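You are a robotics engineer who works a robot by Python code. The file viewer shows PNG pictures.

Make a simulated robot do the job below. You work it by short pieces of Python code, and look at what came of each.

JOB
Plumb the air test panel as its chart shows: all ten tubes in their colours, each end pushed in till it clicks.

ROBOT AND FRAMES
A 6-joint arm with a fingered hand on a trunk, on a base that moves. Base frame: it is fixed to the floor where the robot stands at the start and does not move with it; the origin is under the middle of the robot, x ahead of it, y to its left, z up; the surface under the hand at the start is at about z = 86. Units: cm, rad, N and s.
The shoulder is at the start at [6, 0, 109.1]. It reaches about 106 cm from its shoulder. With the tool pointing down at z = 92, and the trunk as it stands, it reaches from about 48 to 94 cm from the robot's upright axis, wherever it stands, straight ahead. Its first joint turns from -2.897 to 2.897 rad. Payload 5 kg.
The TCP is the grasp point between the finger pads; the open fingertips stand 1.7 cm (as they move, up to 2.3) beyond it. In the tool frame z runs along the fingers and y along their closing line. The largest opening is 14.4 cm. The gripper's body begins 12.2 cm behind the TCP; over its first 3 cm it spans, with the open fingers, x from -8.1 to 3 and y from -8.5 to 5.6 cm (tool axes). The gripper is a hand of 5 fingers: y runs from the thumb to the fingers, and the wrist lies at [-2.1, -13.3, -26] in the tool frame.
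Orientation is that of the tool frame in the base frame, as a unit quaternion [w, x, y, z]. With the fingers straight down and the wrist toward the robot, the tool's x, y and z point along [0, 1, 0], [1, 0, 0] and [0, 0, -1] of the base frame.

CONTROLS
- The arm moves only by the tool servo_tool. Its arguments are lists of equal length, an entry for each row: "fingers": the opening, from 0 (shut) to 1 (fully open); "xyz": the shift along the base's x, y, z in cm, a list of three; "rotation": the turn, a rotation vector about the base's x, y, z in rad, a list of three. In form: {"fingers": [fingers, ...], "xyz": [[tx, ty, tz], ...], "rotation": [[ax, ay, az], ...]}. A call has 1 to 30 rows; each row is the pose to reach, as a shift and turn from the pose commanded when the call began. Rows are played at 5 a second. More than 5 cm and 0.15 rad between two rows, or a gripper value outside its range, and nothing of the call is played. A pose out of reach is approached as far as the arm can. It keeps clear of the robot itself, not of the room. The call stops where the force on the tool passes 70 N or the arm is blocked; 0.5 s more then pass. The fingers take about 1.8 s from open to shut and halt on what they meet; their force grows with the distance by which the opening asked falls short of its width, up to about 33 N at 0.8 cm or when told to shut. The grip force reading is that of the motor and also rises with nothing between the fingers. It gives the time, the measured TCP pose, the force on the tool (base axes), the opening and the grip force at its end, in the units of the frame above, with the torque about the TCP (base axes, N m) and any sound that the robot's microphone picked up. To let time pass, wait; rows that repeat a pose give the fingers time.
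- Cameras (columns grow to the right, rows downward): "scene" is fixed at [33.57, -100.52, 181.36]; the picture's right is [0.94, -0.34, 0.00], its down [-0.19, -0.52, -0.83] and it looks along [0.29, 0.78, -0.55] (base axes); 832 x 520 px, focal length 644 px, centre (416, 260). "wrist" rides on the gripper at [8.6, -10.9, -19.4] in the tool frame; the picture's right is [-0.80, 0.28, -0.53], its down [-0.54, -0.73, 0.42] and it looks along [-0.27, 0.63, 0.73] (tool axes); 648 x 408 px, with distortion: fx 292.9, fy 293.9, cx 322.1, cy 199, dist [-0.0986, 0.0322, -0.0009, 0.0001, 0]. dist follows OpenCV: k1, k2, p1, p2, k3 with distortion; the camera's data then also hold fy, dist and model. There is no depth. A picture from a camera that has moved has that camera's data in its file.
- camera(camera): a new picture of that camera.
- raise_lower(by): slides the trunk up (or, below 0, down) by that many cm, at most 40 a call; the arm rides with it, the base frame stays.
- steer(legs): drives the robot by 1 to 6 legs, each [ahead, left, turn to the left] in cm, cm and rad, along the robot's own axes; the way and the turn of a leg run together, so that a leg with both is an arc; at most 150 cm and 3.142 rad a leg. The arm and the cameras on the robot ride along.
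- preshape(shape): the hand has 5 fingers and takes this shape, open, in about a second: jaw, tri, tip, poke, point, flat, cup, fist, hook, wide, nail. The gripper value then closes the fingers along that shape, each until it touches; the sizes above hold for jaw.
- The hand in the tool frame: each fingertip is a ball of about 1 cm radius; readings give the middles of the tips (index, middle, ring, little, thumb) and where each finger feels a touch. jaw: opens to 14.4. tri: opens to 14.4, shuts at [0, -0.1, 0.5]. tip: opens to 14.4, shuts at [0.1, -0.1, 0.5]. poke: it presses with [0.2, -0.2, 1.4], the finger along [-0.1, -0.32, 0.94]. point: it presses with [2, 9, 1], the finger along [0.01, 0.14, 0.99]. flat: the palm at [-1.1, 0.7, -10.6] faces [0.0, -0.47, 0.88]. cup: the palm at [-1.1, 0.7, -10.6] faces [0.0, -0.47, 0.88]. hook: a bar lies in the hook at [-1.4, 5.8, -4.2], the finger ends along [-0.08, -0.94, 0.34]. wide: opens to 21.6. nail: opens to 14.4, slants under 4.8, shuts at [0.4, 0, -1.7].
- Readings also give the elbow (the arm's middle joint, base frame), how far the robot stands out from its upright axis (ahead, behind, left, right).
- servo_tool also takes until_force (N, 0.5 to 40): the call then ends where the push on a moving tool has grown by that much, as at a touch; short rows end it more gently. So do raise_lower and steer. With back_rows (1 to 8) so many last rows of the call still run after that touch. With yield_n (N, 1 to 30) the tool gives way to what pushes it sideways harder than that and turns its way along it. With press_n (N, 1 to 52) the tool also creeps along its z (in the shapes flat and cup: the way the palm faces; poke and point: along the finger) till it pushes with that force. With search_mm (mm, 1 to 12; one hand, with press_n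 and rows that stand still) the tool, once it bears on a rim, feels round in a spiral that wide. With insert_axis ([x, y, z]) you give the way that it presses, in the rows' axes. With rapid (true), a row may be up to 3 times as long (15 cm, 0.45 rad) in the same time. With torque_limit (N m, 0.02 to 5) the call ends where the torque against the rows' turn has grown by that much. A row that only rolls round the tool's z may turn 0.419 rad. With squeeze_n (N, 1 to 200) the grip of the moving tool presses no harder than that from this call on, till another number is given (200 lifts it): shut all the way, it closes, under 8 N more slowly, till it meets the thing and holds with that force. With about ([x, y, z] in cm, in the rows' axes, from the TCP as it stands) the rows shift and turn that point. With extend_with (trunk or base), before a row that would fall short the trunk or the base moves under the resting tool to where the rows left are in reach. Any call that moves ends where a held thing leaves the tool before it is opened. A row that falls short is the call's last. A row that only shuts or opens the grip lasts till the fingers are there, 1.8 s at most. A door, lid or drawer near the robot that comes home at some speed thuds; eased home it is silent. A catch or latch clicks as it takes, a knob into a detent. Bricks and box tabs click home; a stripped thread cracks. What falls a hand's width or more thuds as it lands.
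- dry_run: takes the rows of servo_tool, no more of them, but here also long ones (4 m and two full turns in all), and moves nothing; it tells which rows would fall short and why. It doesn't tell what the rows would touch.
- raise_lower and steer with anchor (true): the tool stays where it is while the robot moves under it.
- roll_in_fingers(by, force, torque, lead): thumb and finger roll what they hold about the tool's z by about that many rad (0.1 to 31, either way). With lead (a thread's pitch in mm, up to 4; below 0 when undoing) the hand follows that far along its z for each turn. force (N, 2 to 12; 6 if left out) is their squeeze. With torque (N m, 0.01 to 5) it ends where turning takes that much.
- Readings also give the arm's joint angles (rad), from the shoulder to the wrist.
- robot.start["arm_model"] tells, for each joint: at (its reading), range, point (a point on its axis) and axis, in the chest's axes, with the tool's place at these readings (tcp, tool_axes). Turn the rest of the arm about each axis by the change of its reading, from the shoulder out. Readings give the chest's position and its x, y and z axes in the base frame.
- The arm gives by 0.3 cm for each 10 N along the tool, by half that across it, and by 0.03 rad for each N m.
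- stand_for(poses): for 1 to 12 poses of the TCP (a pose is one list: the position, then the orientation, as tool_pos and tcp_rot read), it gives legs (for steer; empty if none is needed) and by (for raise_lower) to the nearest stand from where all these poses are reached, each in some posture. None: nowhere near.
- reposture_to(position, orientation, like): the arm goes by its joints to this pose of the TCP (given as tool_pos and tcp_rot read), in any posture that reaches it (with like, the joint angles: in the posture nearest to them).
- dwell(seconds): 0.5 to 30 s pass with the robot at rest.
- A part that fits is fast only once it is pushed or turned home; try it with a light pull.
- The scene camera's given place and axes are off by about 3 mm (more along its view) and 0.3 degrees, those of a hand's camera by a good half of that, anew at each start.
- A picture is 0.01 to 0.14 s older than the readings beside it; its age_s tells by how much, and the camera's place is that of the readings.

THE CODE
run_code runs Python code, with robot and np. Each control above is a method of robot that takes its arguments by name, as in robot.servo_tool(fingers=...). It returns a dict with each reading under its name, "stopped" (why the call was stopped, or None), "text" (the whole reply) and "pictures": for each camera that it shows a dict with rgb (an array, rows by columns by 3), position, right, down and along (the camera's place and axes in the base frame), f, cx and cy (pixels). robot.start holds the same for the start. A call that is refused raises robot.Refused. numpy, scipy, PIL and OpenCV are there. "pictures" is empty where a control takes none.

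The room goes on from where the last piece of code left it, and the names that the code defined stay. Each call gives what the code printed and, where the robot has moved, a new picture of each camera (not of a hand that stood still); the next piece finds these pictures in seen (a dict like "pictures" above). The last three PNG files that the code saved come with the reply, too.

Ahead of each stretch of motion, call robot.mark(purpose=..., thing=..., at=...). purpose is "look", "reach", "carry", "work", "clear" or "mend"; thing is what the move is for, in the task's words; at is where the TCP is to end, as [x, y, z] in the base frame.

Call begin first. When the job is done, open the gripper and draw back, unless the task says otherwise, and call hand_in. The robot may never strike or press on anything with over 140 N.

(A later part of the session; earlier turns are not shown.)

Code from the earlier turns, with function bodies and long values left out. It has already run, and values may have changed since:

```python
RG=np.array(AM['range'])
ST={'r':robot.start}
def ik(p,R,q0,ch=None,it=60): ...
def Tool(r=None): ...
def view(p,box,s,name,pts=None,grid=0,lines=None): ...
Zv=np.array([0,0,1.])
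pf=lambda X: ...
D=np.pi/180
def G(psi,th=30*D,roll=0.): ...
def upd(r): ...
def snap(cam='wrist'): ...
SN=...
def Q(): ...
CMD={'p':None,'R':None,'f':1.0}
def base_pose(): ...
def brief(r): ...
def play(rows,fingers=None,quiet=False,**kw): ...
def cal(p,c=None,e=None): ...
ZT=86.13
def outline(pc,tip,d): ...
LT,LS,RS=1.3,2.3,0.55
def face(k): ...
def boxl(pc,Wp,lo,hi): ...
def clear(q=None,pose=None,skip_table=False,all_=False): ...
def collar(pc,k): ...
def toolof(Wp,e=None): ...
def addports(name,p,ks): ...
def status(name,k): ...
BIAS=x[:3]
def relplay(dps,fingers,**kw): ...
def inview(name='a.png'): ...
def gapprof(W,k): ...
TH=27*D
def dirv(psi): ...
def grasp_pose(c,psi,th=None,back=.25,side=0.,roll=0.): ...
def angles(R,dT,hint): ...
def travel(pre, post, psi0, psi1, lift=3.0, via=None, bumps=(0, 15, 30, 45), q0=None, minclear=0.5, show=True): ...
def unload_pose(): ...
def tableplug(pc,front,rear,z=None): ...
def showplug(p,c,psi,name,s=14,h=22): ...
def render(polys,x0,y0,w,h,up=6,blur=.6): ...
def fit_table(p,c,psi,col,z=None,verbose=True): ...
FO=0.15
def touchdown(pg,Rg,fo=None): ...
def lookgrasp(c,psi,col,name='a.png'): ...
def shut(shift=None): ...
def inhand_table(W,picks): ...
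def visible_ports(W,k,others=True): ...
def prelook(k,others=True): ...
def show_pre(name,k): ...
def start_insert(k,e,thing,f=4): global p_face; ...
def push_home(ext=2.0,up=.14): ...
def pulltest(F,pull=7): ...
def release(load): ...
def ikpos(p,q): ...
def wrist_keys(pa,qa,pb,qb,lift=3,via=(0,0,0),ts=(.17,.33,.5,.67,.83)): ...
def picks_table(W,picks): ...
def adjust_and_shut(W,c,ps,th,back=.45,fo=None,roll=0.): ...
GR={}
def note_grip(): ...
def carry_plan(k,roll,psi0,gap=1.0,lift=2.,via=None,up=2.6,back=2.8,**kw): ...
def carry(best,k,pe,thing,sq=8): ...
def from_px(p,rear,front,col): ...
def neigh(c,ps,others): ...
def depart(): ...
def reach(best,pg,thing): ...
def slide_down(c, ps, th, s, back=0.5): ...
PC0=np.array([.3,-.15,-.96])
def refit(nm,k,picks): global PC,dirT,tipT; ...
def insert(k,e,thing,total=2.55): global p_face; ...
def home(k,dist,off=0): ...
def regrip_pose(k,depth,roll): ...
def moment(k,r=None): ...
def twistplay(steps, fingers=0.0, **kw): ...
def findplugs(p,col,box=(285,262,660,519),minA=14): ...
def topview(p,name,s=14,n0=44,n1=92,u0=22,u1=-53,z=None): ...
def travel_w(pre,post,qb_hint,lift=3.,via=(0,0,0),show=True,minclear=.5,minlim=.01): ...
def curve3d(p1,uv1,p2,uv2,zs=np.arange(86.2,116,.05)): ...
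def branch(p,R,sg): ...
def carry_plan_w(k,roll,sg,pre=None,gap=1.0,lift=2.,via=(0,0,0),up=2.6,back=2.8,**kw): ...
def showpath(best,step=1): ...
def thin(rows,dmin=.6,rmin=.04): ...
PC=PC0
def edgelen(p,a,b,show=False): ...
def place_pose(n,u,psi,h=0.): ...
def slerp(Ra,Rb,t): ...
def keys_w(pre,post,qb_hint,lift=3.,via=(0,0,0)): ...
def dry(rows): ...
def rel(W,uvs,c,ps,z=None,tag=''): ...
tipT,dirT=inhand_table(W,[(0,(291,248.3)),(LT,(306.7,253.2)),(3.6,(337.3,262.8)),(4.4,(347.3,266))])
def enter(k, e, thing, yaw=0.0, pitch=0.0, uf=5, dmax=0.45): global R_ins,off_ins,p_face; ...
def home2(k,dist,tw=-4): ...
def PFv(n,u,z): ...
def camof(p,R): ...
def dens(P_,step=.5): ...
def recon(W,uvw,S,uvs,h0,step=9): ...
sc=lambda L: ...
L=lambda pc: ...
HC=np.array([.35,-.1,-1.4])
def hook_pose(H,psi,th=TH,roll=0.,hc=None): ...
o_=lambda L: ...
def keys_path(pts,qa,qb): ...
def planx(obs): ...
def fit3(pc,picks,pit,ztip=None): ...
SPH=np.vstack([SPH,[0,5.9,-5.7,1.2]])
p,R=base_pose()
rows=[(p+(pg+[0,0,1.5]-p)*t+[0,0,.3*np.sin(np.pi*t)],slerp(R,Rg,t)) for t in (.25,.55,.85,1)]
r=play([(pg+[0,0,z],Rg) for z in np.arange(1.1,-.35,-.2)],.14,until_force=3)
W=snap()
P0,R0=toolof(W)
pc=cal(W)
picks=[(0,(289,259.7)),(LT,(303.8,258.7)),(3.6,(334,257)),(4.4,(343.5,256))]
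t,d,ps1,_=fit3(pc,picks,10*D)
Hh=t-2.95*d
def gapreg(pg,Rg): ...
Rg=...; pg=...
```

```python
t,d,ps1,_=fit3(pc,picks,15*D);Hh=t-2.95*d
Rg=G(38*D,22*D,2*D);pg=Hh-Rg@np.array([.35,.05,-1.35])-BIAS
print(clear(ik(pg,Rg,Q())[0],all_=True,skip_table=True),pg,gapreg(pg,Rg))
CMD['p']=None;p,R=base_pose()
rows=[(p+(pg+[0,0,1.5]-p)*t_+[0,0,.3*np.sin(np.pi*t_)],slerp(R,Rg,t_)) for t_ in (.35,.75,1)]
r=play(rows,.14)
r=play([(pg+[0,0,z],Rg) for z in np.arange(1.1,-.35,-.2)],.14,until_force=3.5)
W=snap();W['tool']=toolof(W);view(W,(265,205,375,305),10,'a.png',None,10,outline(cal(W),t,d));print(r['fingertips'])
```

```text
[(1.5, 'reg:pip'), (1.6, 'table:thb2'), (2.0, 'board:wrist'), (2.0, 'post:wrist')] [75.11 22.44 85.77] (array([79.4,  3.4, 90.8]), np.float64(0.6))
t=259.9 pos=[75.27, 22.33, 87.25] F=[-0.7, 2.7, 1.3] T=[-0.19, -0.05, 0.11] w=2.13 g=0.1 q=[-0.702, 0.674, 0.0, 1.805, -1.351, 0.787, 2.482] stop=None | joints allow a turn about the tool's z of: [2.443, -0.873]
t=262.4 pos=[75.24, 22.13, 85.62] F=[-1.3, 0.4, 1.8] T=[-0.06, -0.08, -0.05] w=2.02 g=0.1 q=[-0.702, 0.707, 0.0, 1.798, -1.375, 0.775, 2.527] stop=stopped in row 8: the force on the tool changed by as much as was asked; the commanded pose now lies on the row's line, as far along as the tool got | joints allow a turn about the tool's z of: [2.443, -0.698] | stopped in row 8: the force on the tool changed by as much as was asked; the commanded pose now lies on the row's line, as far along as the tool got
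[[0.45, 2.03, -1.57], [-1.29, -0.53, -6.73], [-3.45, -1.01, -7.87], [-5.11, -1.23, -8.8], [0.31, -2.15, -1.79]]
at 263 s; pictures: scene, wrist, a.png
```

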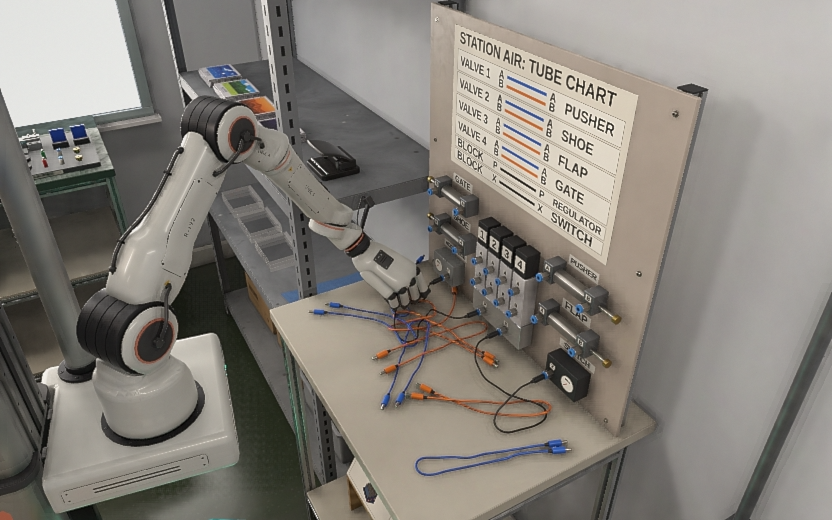

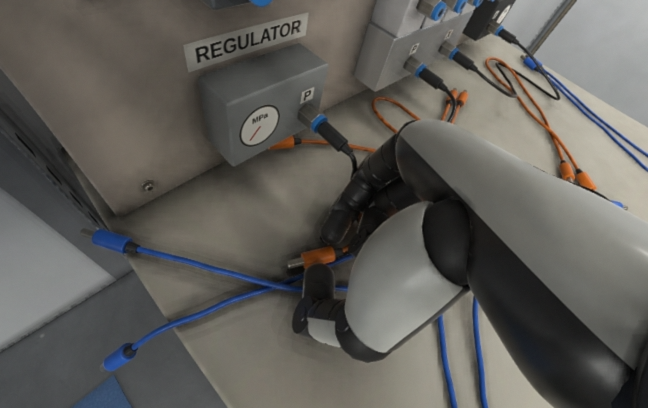

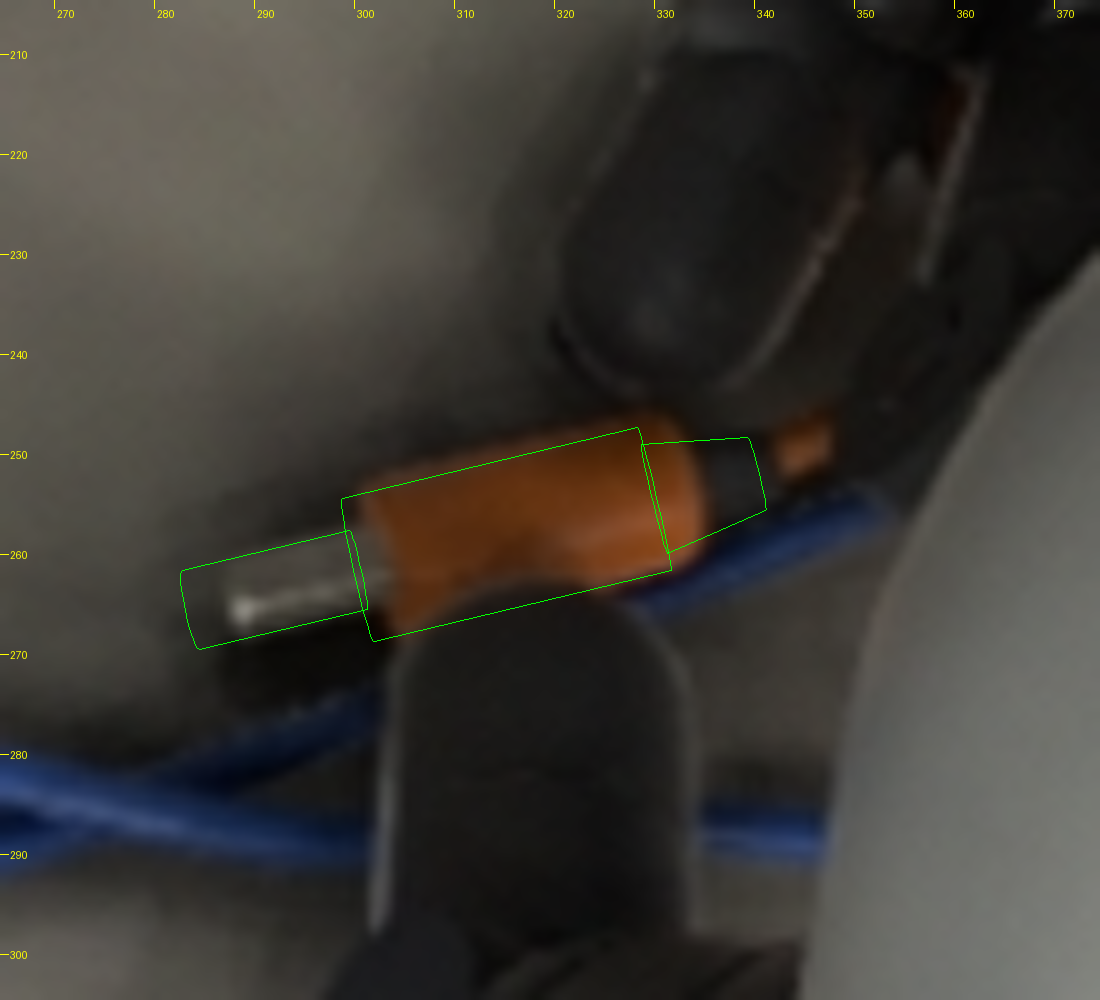

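```python
r=shut(-.3*dirv(ps1))
W=snap();W['tool']=toolof(W);view(W,(275,220,365,290),12,'a.png',None,10)
```

```text
t=263.6 pos=[75.04, 21.83, 85.65] F=[-0.5, 1.5, 4.0] T=[-0.06, 0.0, 0.02] w=0.75 g=5.5 q=[-0.698, 0.7, 0.0, 1.808, -1.377, 0.768, 2.531] stop=None | joints allow a turn about the tool's z of: [2.618, -0.698]
[[0.41, 1.32, -1.51], [-1.29, -0.53, -6.73], [-3.45, -1.01, -7.87], [-5.11, -1.23, -8.8], [0.36, -1.62, -1.75]]
at 264 s; pictures: scene, wrist, a.png
```

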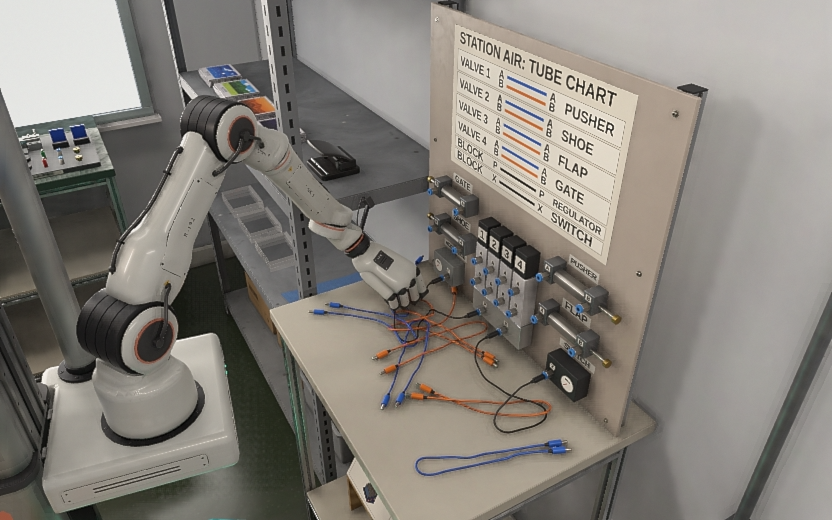

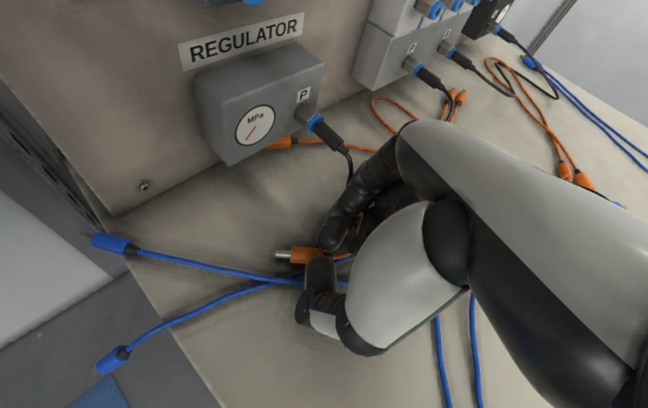

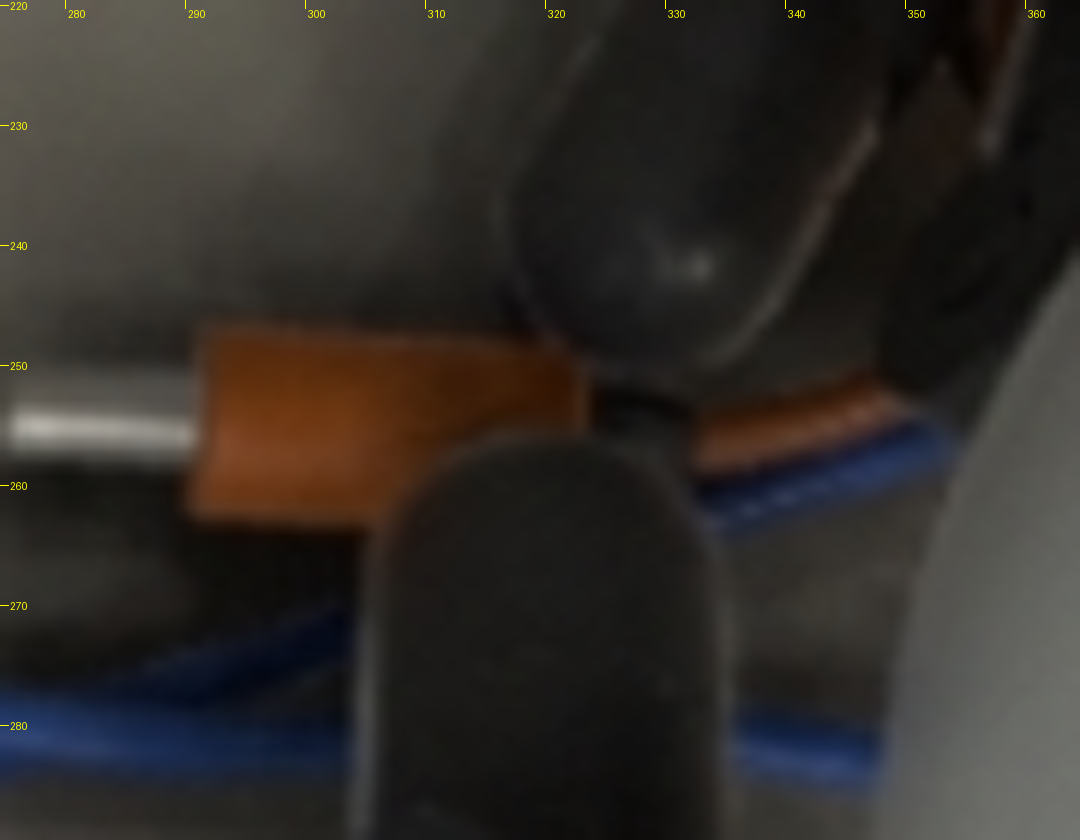

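```python
S=snap('scene');W=snap();W['tool']=toolof(W)
topview(S,'c.png')
view(W,(0,0,648,408),2,'b.png',None,50)
view(W,(255,215,365,295),11,'a.png',None,10)
print(ST['r']['text'])
print(FO,TH/D,PC,tipT,dirT,GR,HC)
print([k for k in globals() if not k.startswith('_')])
```

```text
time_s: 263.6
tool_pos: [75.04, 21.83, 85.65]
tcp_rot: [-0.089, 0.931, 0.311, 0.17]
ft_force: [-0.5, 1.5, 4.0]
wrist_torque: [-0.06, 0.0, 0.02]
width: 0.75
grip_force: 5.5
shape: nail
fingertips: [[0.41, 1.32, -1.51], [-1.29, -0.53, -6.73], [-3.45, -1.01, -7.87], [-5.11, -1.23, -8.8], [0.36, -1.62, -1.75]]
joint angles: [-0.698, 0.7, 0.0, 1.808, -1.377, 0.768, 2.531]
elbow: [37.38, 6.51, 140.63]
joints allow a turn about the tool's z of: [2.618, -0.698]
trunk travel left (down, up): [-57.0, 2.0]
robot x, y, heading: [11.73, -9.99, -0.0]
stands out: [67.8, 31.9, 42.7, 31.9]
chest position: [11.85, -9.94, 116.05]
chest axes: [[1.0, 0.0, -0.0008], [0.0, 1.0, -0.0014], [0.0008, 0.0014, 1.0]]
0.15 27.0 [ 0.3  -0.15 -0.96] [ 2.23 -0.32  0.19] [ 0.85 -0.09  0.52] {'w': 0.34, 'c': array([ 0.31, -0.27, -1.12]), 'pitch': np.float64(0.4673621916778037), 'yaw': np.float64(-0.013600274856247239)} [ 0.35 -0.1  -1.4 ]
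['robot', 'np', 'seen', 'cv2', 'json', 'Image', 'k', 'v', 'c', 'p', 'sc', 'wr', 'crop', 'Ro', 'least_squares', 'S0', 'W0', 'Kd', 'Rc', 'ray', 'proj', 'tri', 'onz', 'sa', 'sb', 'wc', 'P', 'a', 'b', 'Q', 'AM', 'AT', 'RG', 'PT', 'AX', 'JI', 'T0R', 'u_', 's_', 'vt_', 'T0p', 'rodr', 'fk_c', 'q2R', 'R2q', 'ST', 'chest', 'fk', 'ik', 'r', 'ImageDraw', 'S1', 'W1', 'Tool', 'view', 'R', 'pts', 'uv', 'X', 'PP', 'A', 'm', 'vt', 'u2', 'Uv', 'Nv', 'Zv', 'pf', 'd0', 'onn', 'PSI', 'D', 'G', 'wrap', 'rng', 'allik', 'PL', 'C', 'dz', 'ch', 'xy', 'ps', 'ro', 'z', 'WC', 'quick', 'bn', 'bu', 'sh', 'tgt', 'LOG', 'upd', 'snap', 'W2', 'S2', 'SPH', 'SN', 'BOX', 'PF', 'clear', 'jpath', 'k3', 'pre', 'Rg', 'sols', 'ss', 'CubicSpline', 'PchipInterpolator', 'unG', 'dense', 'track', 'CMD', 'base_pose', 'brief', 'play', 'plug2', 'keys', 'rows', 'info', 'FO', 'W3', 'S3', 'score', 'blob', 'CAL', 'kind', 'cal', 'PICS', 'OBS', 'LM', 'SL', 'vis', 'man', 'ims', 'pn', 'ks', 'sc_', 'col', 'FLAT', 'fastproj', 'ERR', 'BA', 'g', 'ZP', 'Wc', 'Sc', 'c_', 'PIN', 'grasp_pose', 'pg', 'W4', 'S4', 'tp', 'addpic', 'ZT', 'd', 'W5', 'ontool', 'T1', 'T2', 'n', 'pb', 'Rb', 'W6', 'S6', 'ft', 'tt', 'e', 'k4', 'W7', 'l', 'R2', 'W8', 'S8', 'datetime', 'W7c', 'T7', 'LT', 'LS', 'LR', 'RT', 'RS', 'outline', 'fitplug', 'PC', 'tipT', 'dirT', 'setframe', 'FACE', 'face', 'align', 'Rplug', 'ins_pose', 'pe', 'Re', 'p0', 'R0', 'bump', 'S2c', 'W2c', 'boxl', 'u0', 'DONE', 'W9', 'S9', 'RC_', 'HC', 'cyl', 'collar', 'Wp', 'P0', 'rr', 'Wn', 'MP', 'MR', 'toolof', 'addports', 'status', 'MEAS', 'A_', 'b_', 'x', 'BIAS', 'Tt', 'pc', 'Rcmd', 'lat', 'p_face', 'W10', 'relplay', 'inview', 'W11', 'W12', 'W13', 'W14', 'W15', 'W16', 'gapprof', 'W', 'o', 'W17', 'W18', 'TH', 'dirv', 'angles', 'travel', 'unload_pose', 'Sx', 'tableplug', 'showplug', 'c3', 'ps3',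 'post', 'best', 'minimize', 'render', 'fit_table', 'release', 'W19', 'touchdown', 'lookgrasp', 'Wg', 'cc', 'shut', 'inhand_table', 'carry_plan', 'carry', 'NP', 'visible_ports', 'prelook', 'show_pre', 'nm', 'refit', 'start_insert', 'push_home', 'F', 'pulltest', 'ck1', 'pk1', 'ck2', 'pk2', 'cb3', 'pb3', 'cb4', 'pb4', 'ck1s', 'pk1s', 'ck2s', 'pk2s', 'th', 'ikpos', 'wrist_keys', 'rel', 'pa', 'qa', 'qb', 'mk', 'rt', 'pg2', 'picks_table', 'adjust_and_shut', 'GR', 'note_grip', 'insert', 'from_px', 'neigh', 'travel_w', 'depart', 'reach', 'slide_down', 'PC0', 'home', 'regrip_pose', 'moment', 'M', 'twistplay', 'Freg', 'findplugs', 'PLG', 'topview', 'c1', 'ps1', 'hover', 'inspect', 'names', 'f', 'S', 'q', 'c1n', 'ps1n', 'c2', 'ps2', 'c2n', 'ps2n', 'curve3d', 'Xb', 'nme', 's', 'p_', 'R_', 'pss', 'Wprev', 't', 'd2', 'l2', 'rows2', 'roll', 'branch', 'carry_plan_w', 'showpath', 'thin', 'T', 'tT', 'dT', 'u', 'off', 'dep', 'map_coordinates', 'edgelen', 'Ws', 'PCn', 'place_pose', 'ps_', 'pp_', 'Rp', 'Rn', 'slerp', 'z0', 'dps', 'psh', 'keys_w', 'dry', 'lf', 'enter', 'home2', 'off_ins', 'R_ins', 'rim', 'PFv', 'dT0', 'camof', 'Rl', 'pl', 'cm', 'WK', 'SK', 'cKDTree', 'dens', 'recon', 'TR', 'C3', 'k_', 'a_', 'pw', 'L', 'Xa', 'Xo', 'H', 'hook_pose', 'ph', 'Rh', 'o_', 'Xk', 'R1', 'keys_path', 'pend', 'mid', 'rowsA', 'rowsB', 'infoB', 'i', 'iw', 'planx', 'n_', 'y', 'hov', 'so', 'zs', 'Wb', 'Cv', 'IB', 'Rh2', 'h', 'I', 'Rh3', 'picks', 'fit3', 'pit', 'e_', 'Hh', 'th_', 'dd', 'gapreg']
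at 264 s; pictures: c.png, b.png, a.png
```

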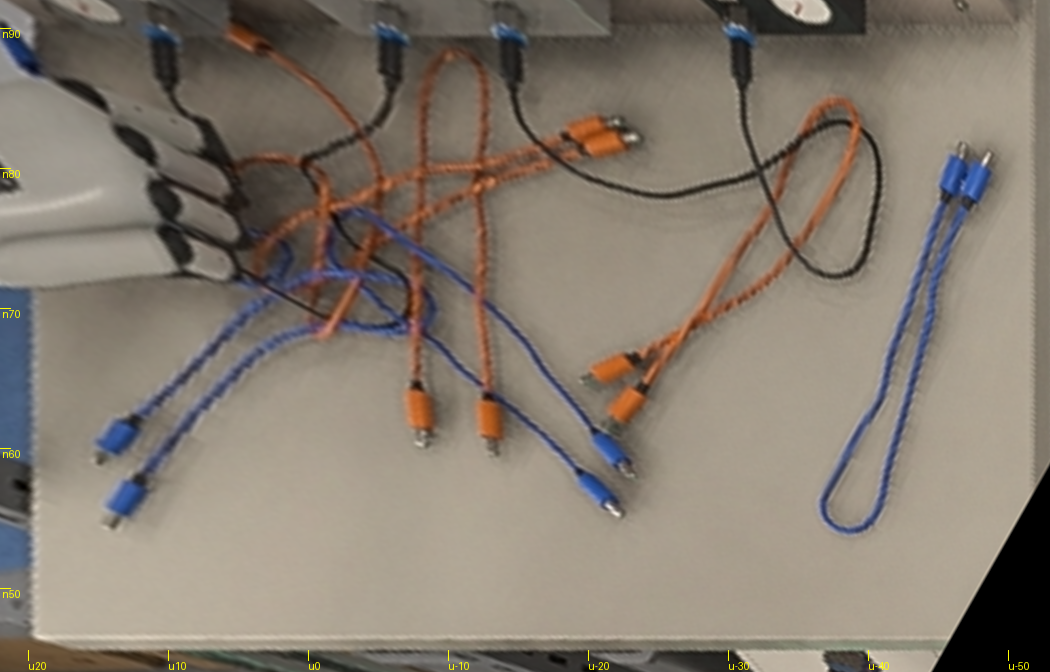

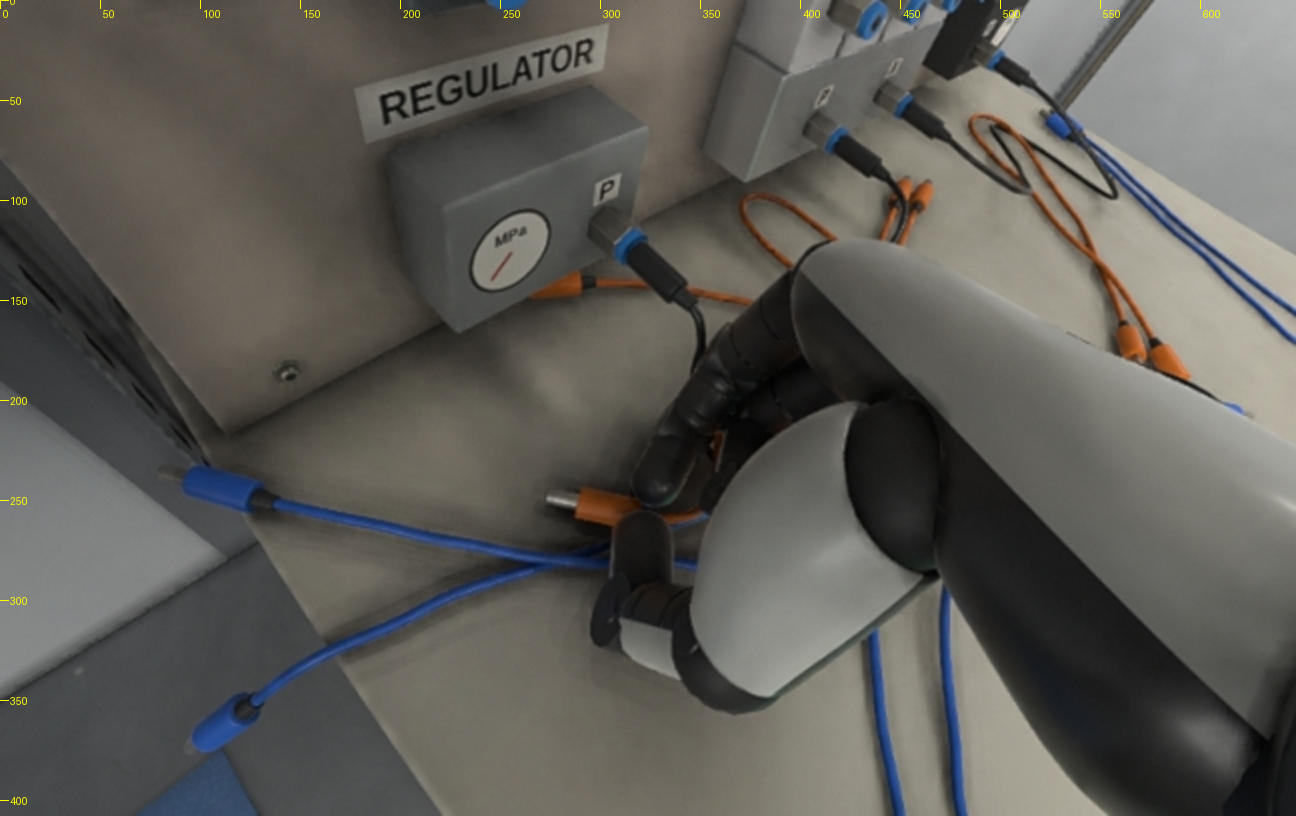

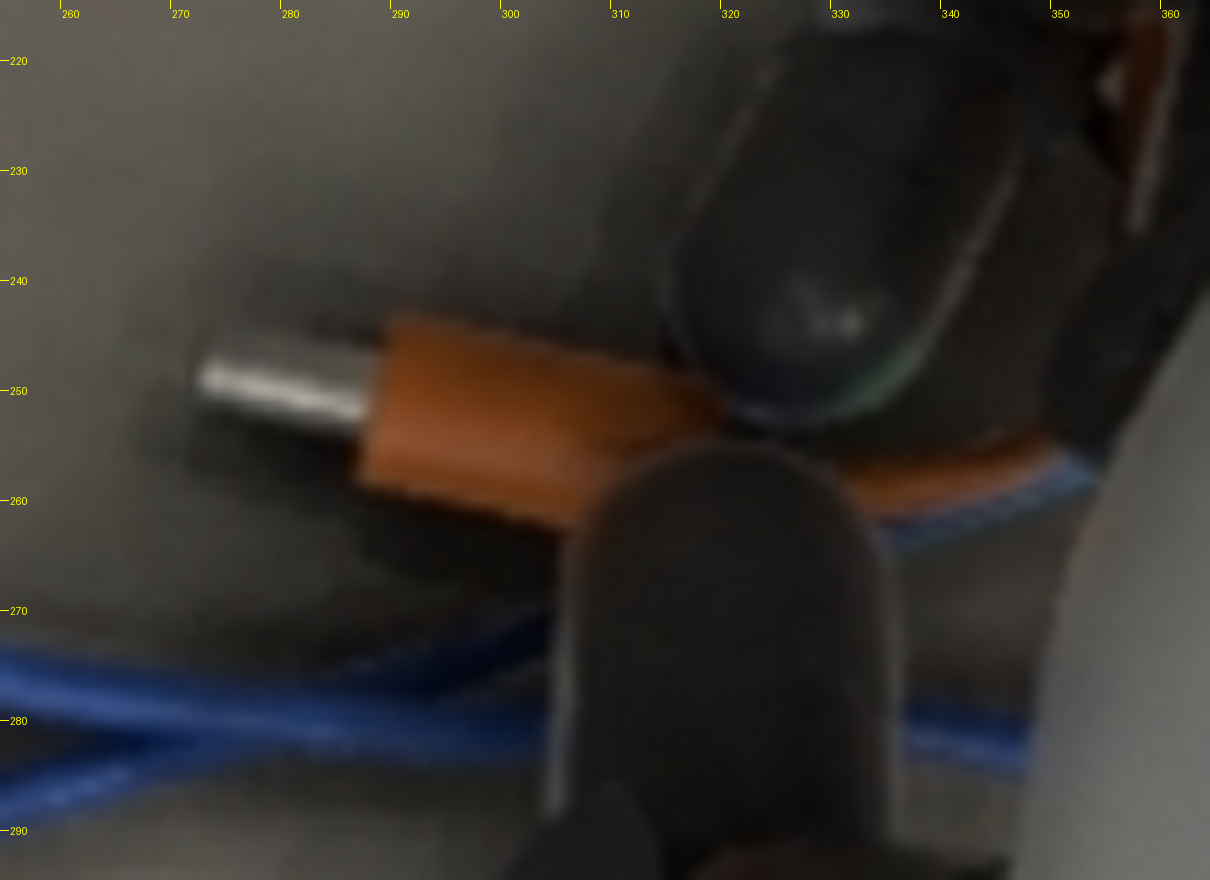

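```python
r=robot.camera(camera='wrist');print(r['text'])
W=snap();W['tool']=toolof(W);pc=cal(W)
c,ps=picks_table(W,[(0,(273.3,248)),(1.3,(289,250.8))])
P0,R0=W['tool'];print('centre in tool',(c-P0)@R0,'nuz',pf(c))
rel(W,[(255,289),(280,280),(303,272.5),(336,263),(352,257)],c,ps,tag='b1 leg')
rel(W,[(255,276),(280,279.5),(303,280.5),(337,281),(347,282)],c,ps,z=ZT+.3,tag='b2 leg')
rel(W,[(333,259),(342,257.5),(350,255)],c,ps,z=ZT+.6,tag='o1 leg')
d=dirv(ps);l=np.cross(Zv,d)
for i in (0,4):
    X=P0+R0@np.array(ST['r']['fingertips'][i]);print(i,np.round([(X-c)@d,(X-c)@l,X[2]-ZT],2))
X=P0+R0@PC0;print('PC',np.round([(X-c)@d,(X-c)@l,X[2]-ZT],2))
print(gapreg(Tool()[0],Tool()[1]),gapreg(Tool()[0]+.9*d,Tool()[1]))
```

```text
taken
plug [76.02 22.89 86.7 ] psi 49.1 scale 0.93
centre in tool [ 1.53 -0.37 -0.51] nuz [78.75 10.06 86.7 ]
b1 leg [(3.1, 3.2), (1.5, 2.2), (-0.1, 1.4), (-2.6, 0.2), (-3.9, -0.6)]
b2 leg [(3.3, 2.3), (1.5, 2.2), (-0.2, 2.0), (-2.8, 1.6), (-3.5, 1.6)]
o1 leg [(-2.3, 0.1), (-3.0, -0.2), (-3.6, -0.5)]
0 [-1.73 -1.41  0.98]
4 [-1.28  1.49  1.36]
PC [-1.33  0.04  0.52]
(array([79.3,  2.7, 90.5]), np.float64(1.1)) (array([80. ,  3.3, 90.5]), np.float64(0.4))
at 264 s; pictures: none, as the robot has not moved
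```

```python
for psd in (38,43,47):
  for th in (22,27,31):
    for ro in (0,4):
        pg,Rg=grasp_pose(c,psd*D,th*D,back=.55,roll=ro*D)
        pg=c-.55*dirv(ps)-Rg@PC0-BIAS
        q,e=ik(pg,Rg,Q())
        print(psd,th,ro,gapreg(pg,Rg),q.round(2),clear(q,skip_table=True))
print(RG)
```

```text
38 22 0 (array([79.8,  3.4, 90.9]), np.float64(0.2)) [-0.72  0.73  0.    1.78 -1.44  0.83  2.54] (1.1, 'reg:pip')
38 22 4 (array([80. ,  3.1, 90.5]), np.float64(0.5)) [-0.69  0.71  0.    1.79 -1.36  0.76  2.51] (1.2, 'reg:pip')
38 27 0 (array([79.5,  3.2, 90.7]), np.float64(0.6)) [-0.72  0.72  0.    1.84 -1.59  0.8   2.77] (1.2, 'table:thb2')
38 27 4 (array([79.6,  3. , 90.3]), np.float64(0.8)) [-0.7   0.7   0.    1.85 -1.52  0.71  2.75] (1.0, 'table:lit')
38 31 0 (array([79.3,  3.1, 90.6]), np.float64(0.9)) [-0.73  0.72  0.    1.89 -1.73  0.79  2.95] (0.7, 'table:lit')
38 31 4 (array([79.4,  2.8, 90.1]), np.float64(1.2)) [-0.7   0.69  0.    1.9  -1.67  0.7   2.95] (0.5, 'table:lit')
43 22 0 (array([80.4,  3.5, 90.9]), np.float64(-0.3)) [-0.7   0.71  0.    1.82 -1.51  0.76  2.57] (0.6, 'reg:pip')
43 22 4 (array([80.5,  3.3, 90.5]), np.float64(0.1)) [-0.67  0.69  0.    1.82 -1.41  0.68  2.52] (0.6, 'reg:pip')
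43 27 0 (array([80.1,  3.3, 90.7]), np.float64(0.1)) [-0.7   0.7   0.    1.89 -1.68  0.73  2.81] (0.9, 'reg:pip')
43 27 4 (array([80.2,  3.1, 90.3]), np.float64(0.4)) [-0.67  0.68  0.    1.89 -1.6   0.64  2.78] (1.0, 'reg:pip')
43 31 0 (array([79.9,  3.2, 90.6]), np.float64(0.4)) [-0.7   0.7   0.    1.93 -1.84  0.72  3.  ] (0.7, 'table:lit')
43 31 4 (array([80. ,  3. , 90.1]), np.float64(0.7)) [-0.67  0.68  0.    1.93 -1.78  0.63  3.  ] (0.5, 'table:lit')
47 22 0 (array([80.8,  3.7, 90.9]), np.float64(-0.6)) [-0.69  0.69  0.    1.85 -1.57  0.7   2.59] (0.1, 'reg:pip')
47 22 4 (array([81. ,  3.5, 90.5]), np.float64(-0.1)) [-0.66  0.68  0.    1.85 -1.46  0.62  2.53] (0.2, 'reg:pip')
47 27 0 (array([80.5,  3.5, 90.7]), np.float64(-0.2)) [-0.68  0.68  0.    1.91 -1.76  0.67  2.85] (0.5, 'reg:pip')
47 27 4 (array([80.7,  3.2, 90.3]), np.float64(0.2)) [-0.65  0.67  0.    1.91 -1.68  0.58  2.81] (0.6, 'reg:pip')
47 31 0 (array([80.3,  3.3, 90.6]), np.float64(0.1)) [-0.68  0.68  0.    1.96 -1.93  0.67  3.05] (0.7, 'table:lit')
47 31 4 (array([80.5,  3.1, 90.1]), np.float64(0.4)) [-0.65  0.67  0.    1.95 -1.87  0.58  3.04] (0.5, 'table:lit')
[[-2.86  2.86]
 [-1.47  2.06]
 [ 0.    0.  ]
 [ 0.03  2.57]
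 [-2.86  2.86]
 [-2.86  2.86]
 [-3.    3.  ]]
at 264 s; pictures: none, as the robot has not moved
```

```python
p,R=Tool();Rg=G(42*D,27*D,3*D);pg=c-.5*dirv(ps)-Rg@PC0-BIAS
off=toolof(W)[0]-p-BIAS;print('cam-reading',off,'dp',pg-p,'PC now',pf(p+BIAS+R@PC0),'new',pf(pg+BIAS+Rg@PC0))
# keep the nails' height
pg[:2]-=off[:2]; pg[2]=(p+R@np.array([.4,-.1,-1.6]))[2]-(Rg@np.array([.4,-.1,-1.6]))[2]
robot.mark(purpose='mend',thing='orange tube end',at=pg.tolist());CMD['p']=None
rows=[(p+[0,0,.08],R),(p+[0,0,.14],R),(p+(pg-p)*.5+[0,0,.16],slerp(R,Rg,.5)),(pg+[0,0,.12],Rg),(pg+[0,0,.02],Rg)]
r=play(rows,[.085,.09,.09,.09,.09]);print(r['fingertips'])
W=snap();W['tool']=toolof(W);view(W,(255,215,365,295),11,'a.png',None,10)
```

```text
cam-reading [ 0.04 -0.05 -0.04] dp [0.69 0.61 0.02] PC now [77.67  9.3  86.69] new [78.36  9.74 86.7 ]
t=265.9 pos=[75.85, 22.55, 85.66] F=[-3.1, -0.9, 2.1] T=[0.07, -0.05, -0.14] w=1.34 g=0.0 q=[-0.684, 0.688, 0.0, 1.878, -1.611, 0.674, 2.794] stop=None | joints allow a turn about the tool's z of: [2.793, -0.349]
[[0.32, 1.71, -1.58], [-1.13, -0.55, -6.7], [-3.45, -1.01, -7.87], [-5.11, -1.23, -8.8], [0.23, -1.85, -1.73]]
at 266 s; pictures: scene, wrist, a.png
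```

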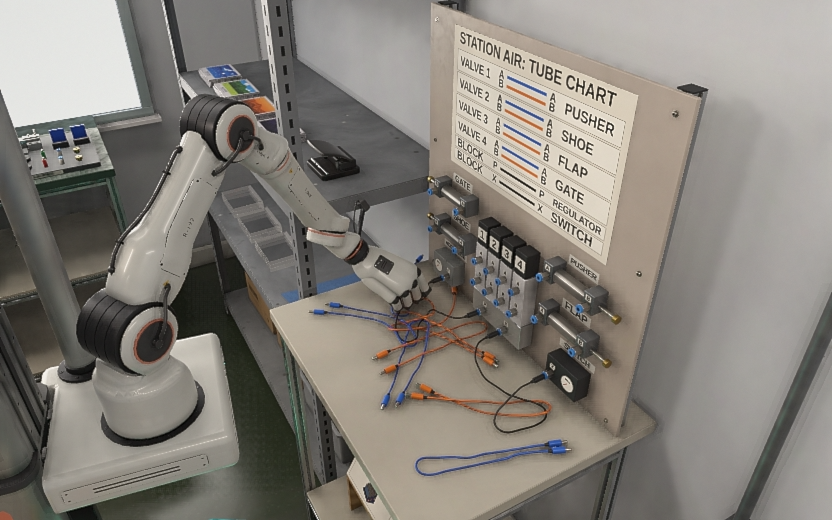

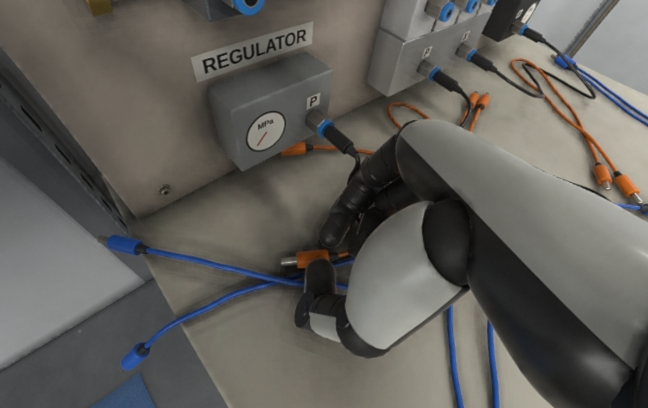

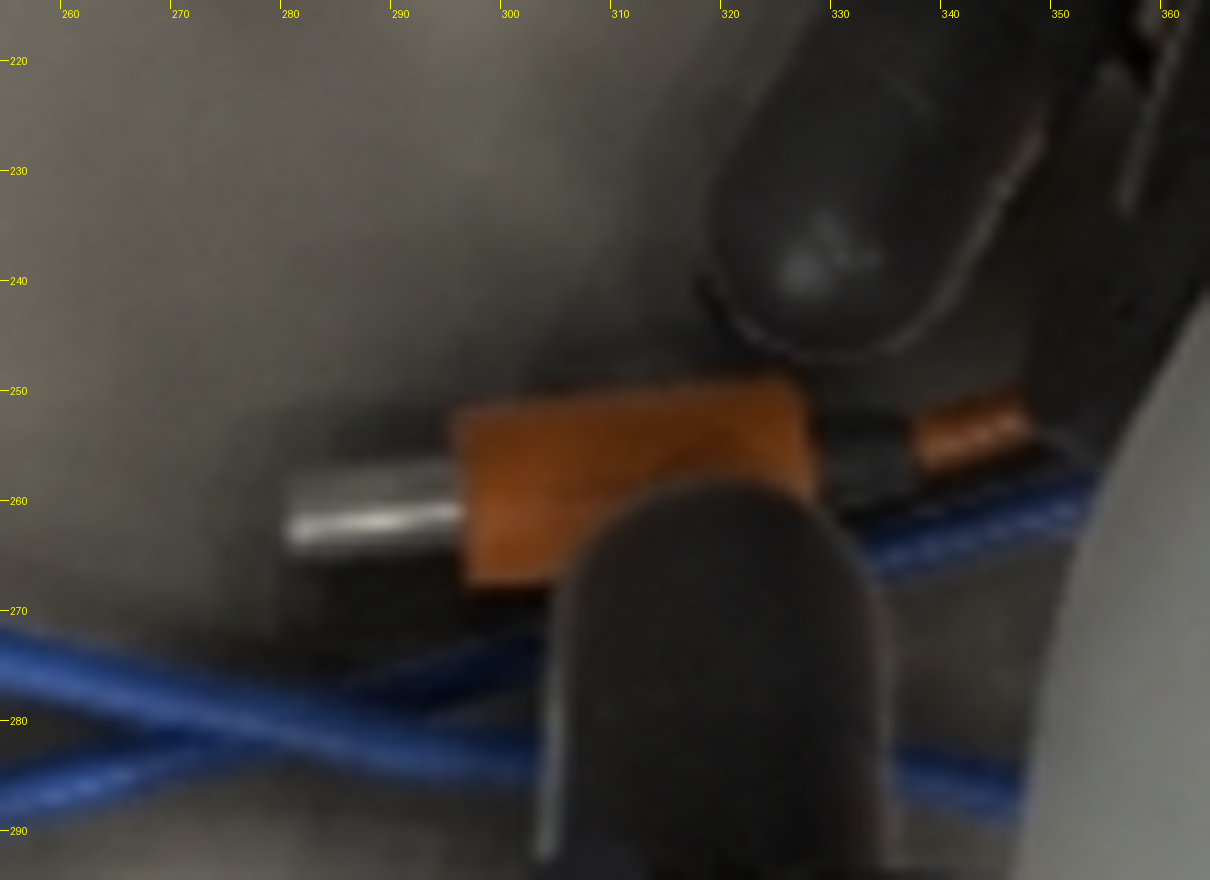

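```python
pc=cal(W);c,ps=picks_table(W,[(0,(280.8,261)),(1.3,(296.3,259.8)),(3.6,(328,256.3)),(4.4,(337.7,255.2))])
P0,R0=W['tool'];d=dirv(ps);l=np.cross(Zv,d)
for i in (0,4):
    X=P0+R0@np.array(ST['r']['fingertips'][i]);print(i,np.round([(X-c)@d,(X-c)@l,X[2]-ZT],2))
X=P0+R0@PC0;print('PC',np.round([(X-c)@d,(X-c)@l,X[2]-ZT],2))
rel(W,[(255,288),(280,280.5),(303,273.5),(335,265.5),(352,260.5)],c,ps,tag='b1 leg')
view(W,(290,100,440,230),7,'a.png',None,10)
S=snap('scene');view(S,(370,250,480,340),10,'b.png',None,10)
```

```text
plug [75.93 23.24 86.7 ] psi 67.4 scale 1.02
0 [-1.72 -1.55  1.06]
4 [-0.32  1.71  1.36]
PC [-0.66  0.03  0.61]
b1 leg [(4.5, 1.7), (2.6, 1.4), (0.9, 1.0), (-1.7, 0.7), (-3.1, 0.4)]
at 266 s; pictures: a.png, b.png
```

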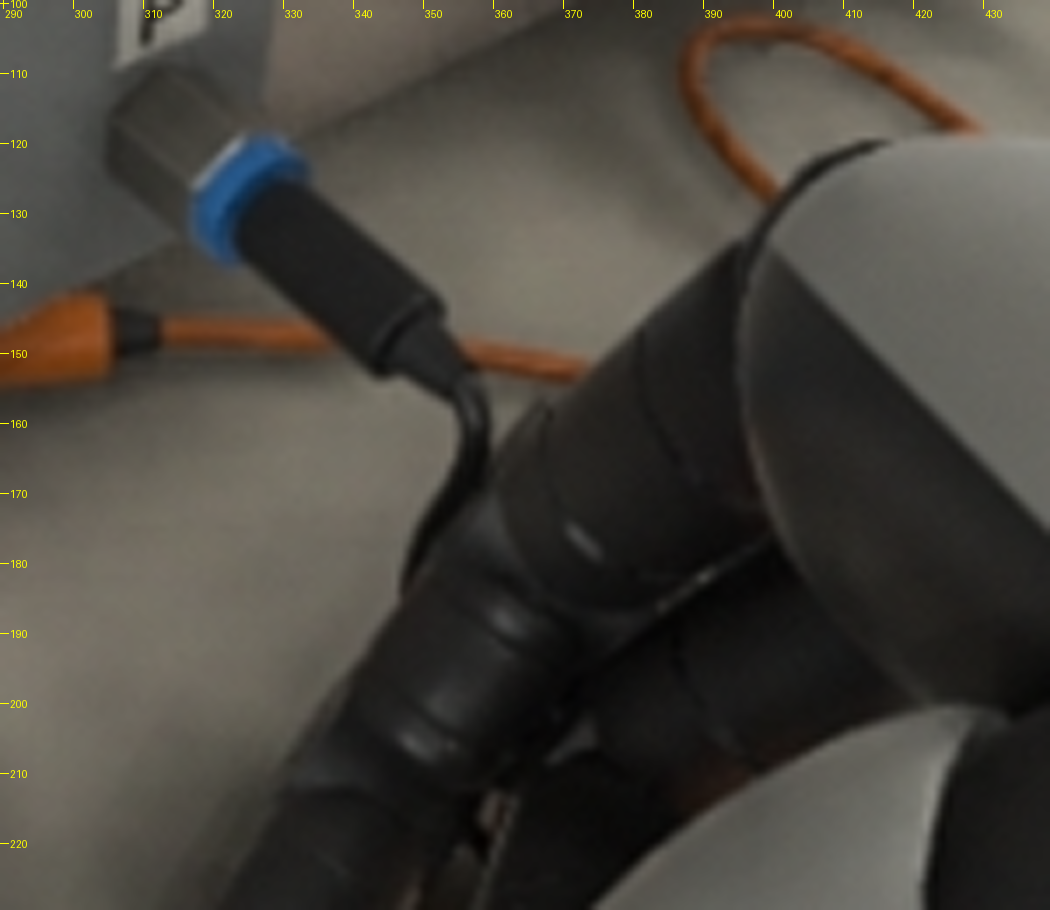

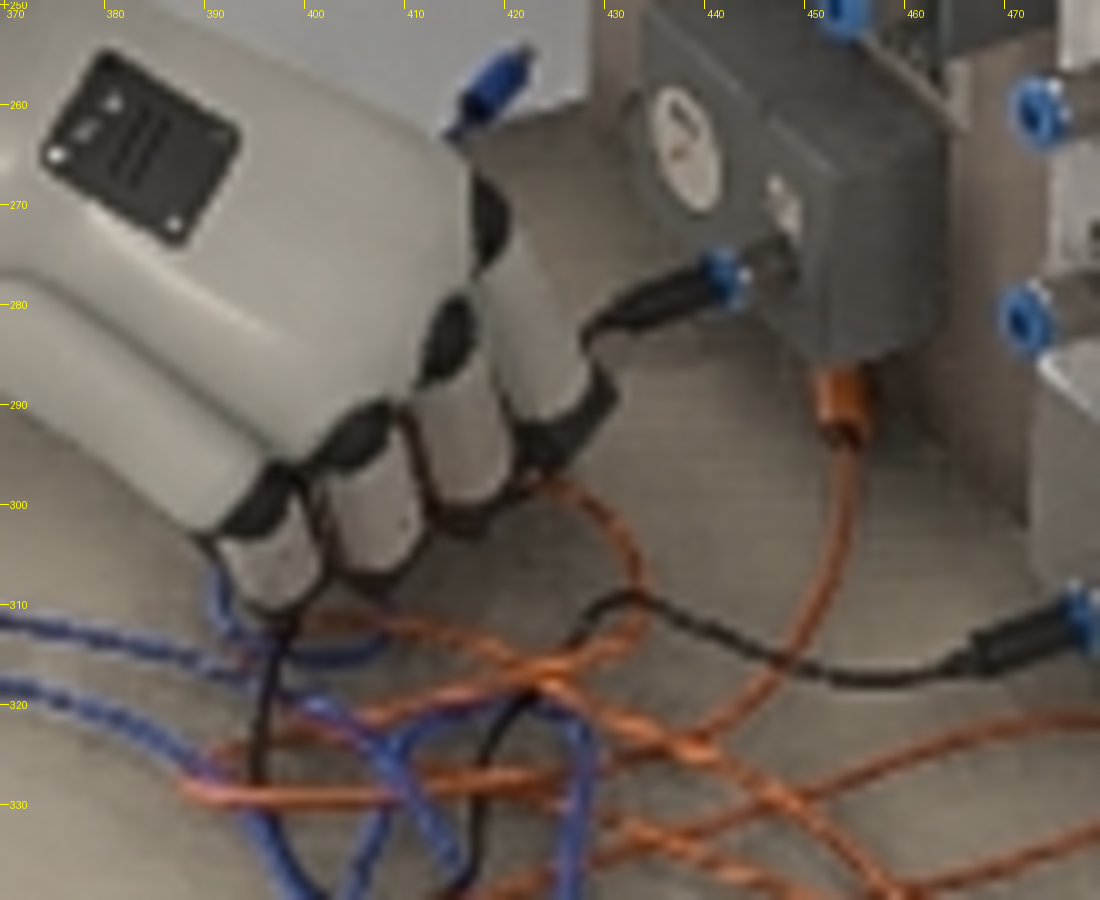

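```python
robot.mark(purpose='reach',thing='orange tube end',at=Tool()[0].tolist())
r=shut();W=snap();W['tool']=toolof(W);view(W,(255,215,365,295),11,'a.png',None,10);print(r['text'])
```

```text
t=267.5 pos=[75.84, 22.58, 85.65] F=[-0.8, 0.2, 2.8] T=[0.03, 0.0, -0.11] w=0.5 g=5.9 q=[-0.686, 0.688, 0.0, 1.878, -1.609, 0.674, 2.793] stop=None | mean force: [-0.97, -0.72, 2.38] | touch: [[0.29, 0.48, -0.92], -, -, -, [0.59, -0.71, -0.79]] | joints allow a turn about the tool's z of: [2.793, -0.349]
[[0.47, 1.22, -1.6], [-1.23, -0.58, -8.02], [-3.61, -0.83, -8.88], [-5.28, -1.0, -9.6], [0.42, -1.51, -1.82]]
time_s: 267.5
tool_pos: [75.84, 22.58, 85.65]
tcp_rot: [-0.11, 0.909, 0.34, 0.212]
ft_force: [-0.8, 0.2, 2.8]
mean force: [-0.97, -0.72, 2.38]
wrist_torque: [0.03, 0.0, -0.11]
width: 0.5
grip_force: 5.9
shape: nail
fingertips: [[0.47, 1.22, -1.6], [-1.23, -0.58, -8.02], [-3.61, -0.83, -8.88], [-5.28, -1.0, -9.6], [0.42, -1.51, -1.82]]
touch: [[0.29, 0.48, -0.92], -, -, -, [0.59, -0.71, -0.79]]
joint angles: [-0.686, 0.688, 0.0, 1.878, -1.609, 0.674, 2.793]
elbow: [37.46, 5.51, 140.65]
joints allow a turn about the tool's z of: [2.793, -0.349]
trunk travel left (down, up): [-57.0, 2.0]
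robot x, y, heading: [11.73, -9.99, -0.0]
stands out: [68.6, 31.9, 41.5, 31.9]
chest position: [11.78, -10.14, 116.07]
chest axes: [[1.0, 0.0, -0.0008], [0.0, 1.0, -0.0013], [0.0008, 0.0013, 1.0]]
at 267 s; pictures: scene, wrist, a.png
```

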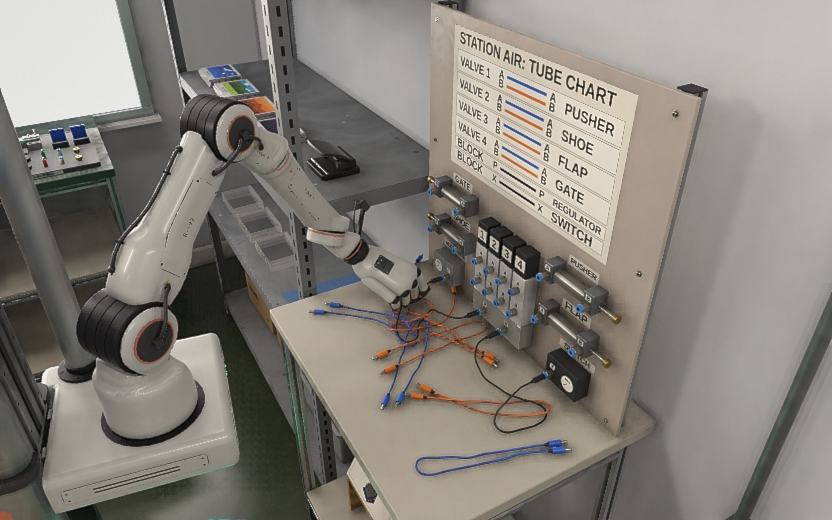

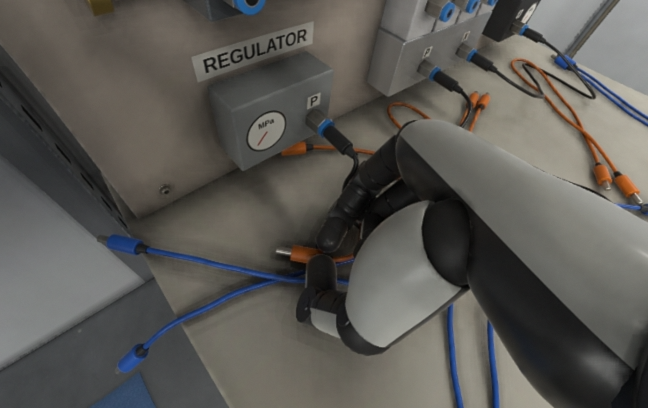

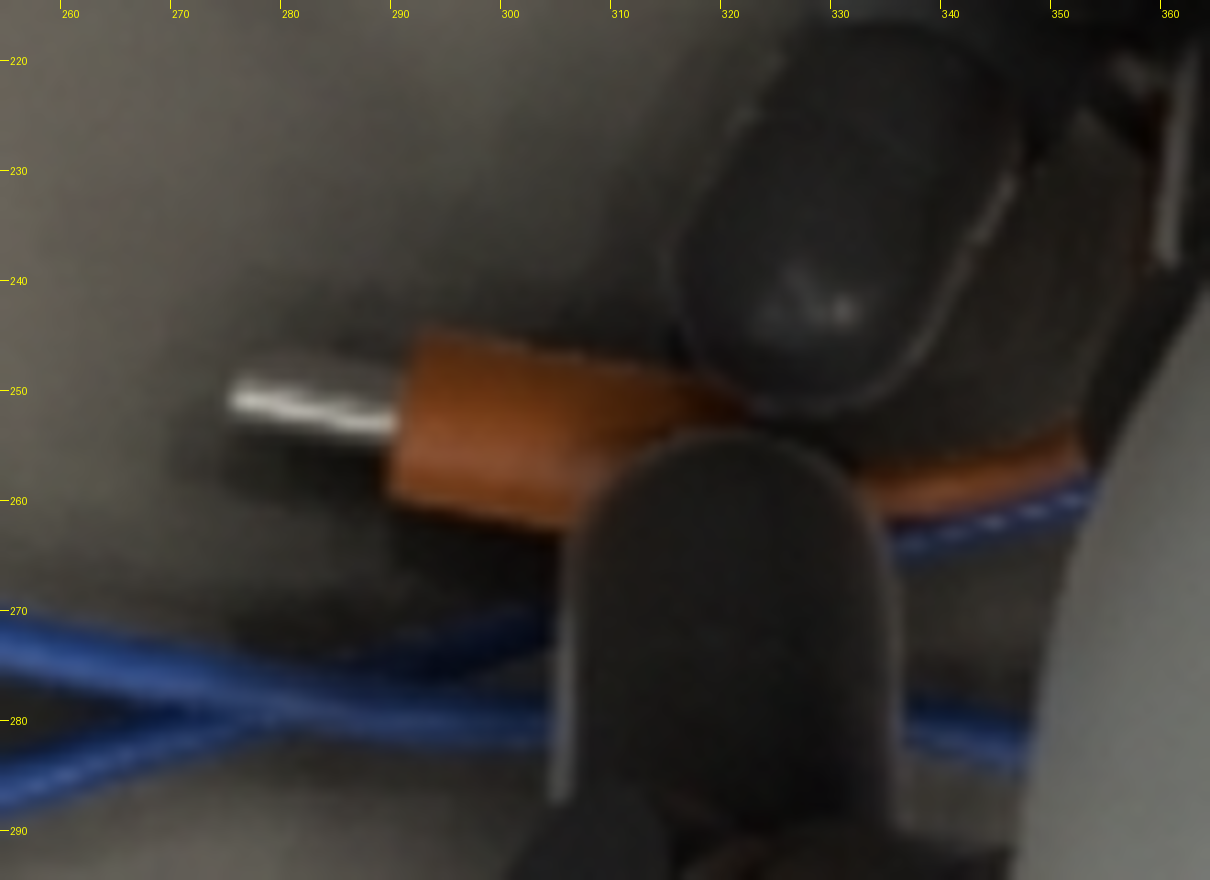

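```python
W=snap();W['tool']=toolof(W);view(W,(255,215,365,295),11,'a.png',None,10)
tipT,dirT=inhand_table(W,[(0,(276,249.8)),(1.3,(291,252.3))])
for x in ([0.29, 0.48, -0.92],[0.59, -0.71, -0.79]):
    v=tipT-np.array(x);print('behind tip',v@dirT,'radial',np.linalg.norm(v-(v@dirT)*dirT))
r=robot.dwell(seconds=.5);upd(r);print(brief(r),r['fingertips'])
```

```text
tip [ 3.43 -0.73  0.71] dir [ 0.87 -0.16  0.46] pitch,yaw 27.93776292073201 -9.397847825981588 scale 0.906
behind tip 3.6895383514294506 radial 0.621557319060033
behind tip 3.173655581185196 radial 0.5002829484041786
t=268.0 pos=[75.84, 22.58, 85.65] F=[-0.1, -0.3, 3.2] T=[0.0, -0.03, -0.12] w=0.5 g=6.4 q=[-0.686, 0.688, 0.0, 1.878, -1.611, 0.674, 2.793] stop=None | mean force: [-0.58, -0.63, 2.85] | touch: [[0.32, 0.48, -0.9], -, -, -, [0.52, -0.66, -0.73]] [[0.47, 1.22, -1.6], [-1.18, -0.37, -8.31], [-3.5, -0.64, -9.31], [-5.24, -0.83, -9.96], [0.42, -1.51, -1.82]]
at 268 s; pictures: scene, wrist, a.png
```

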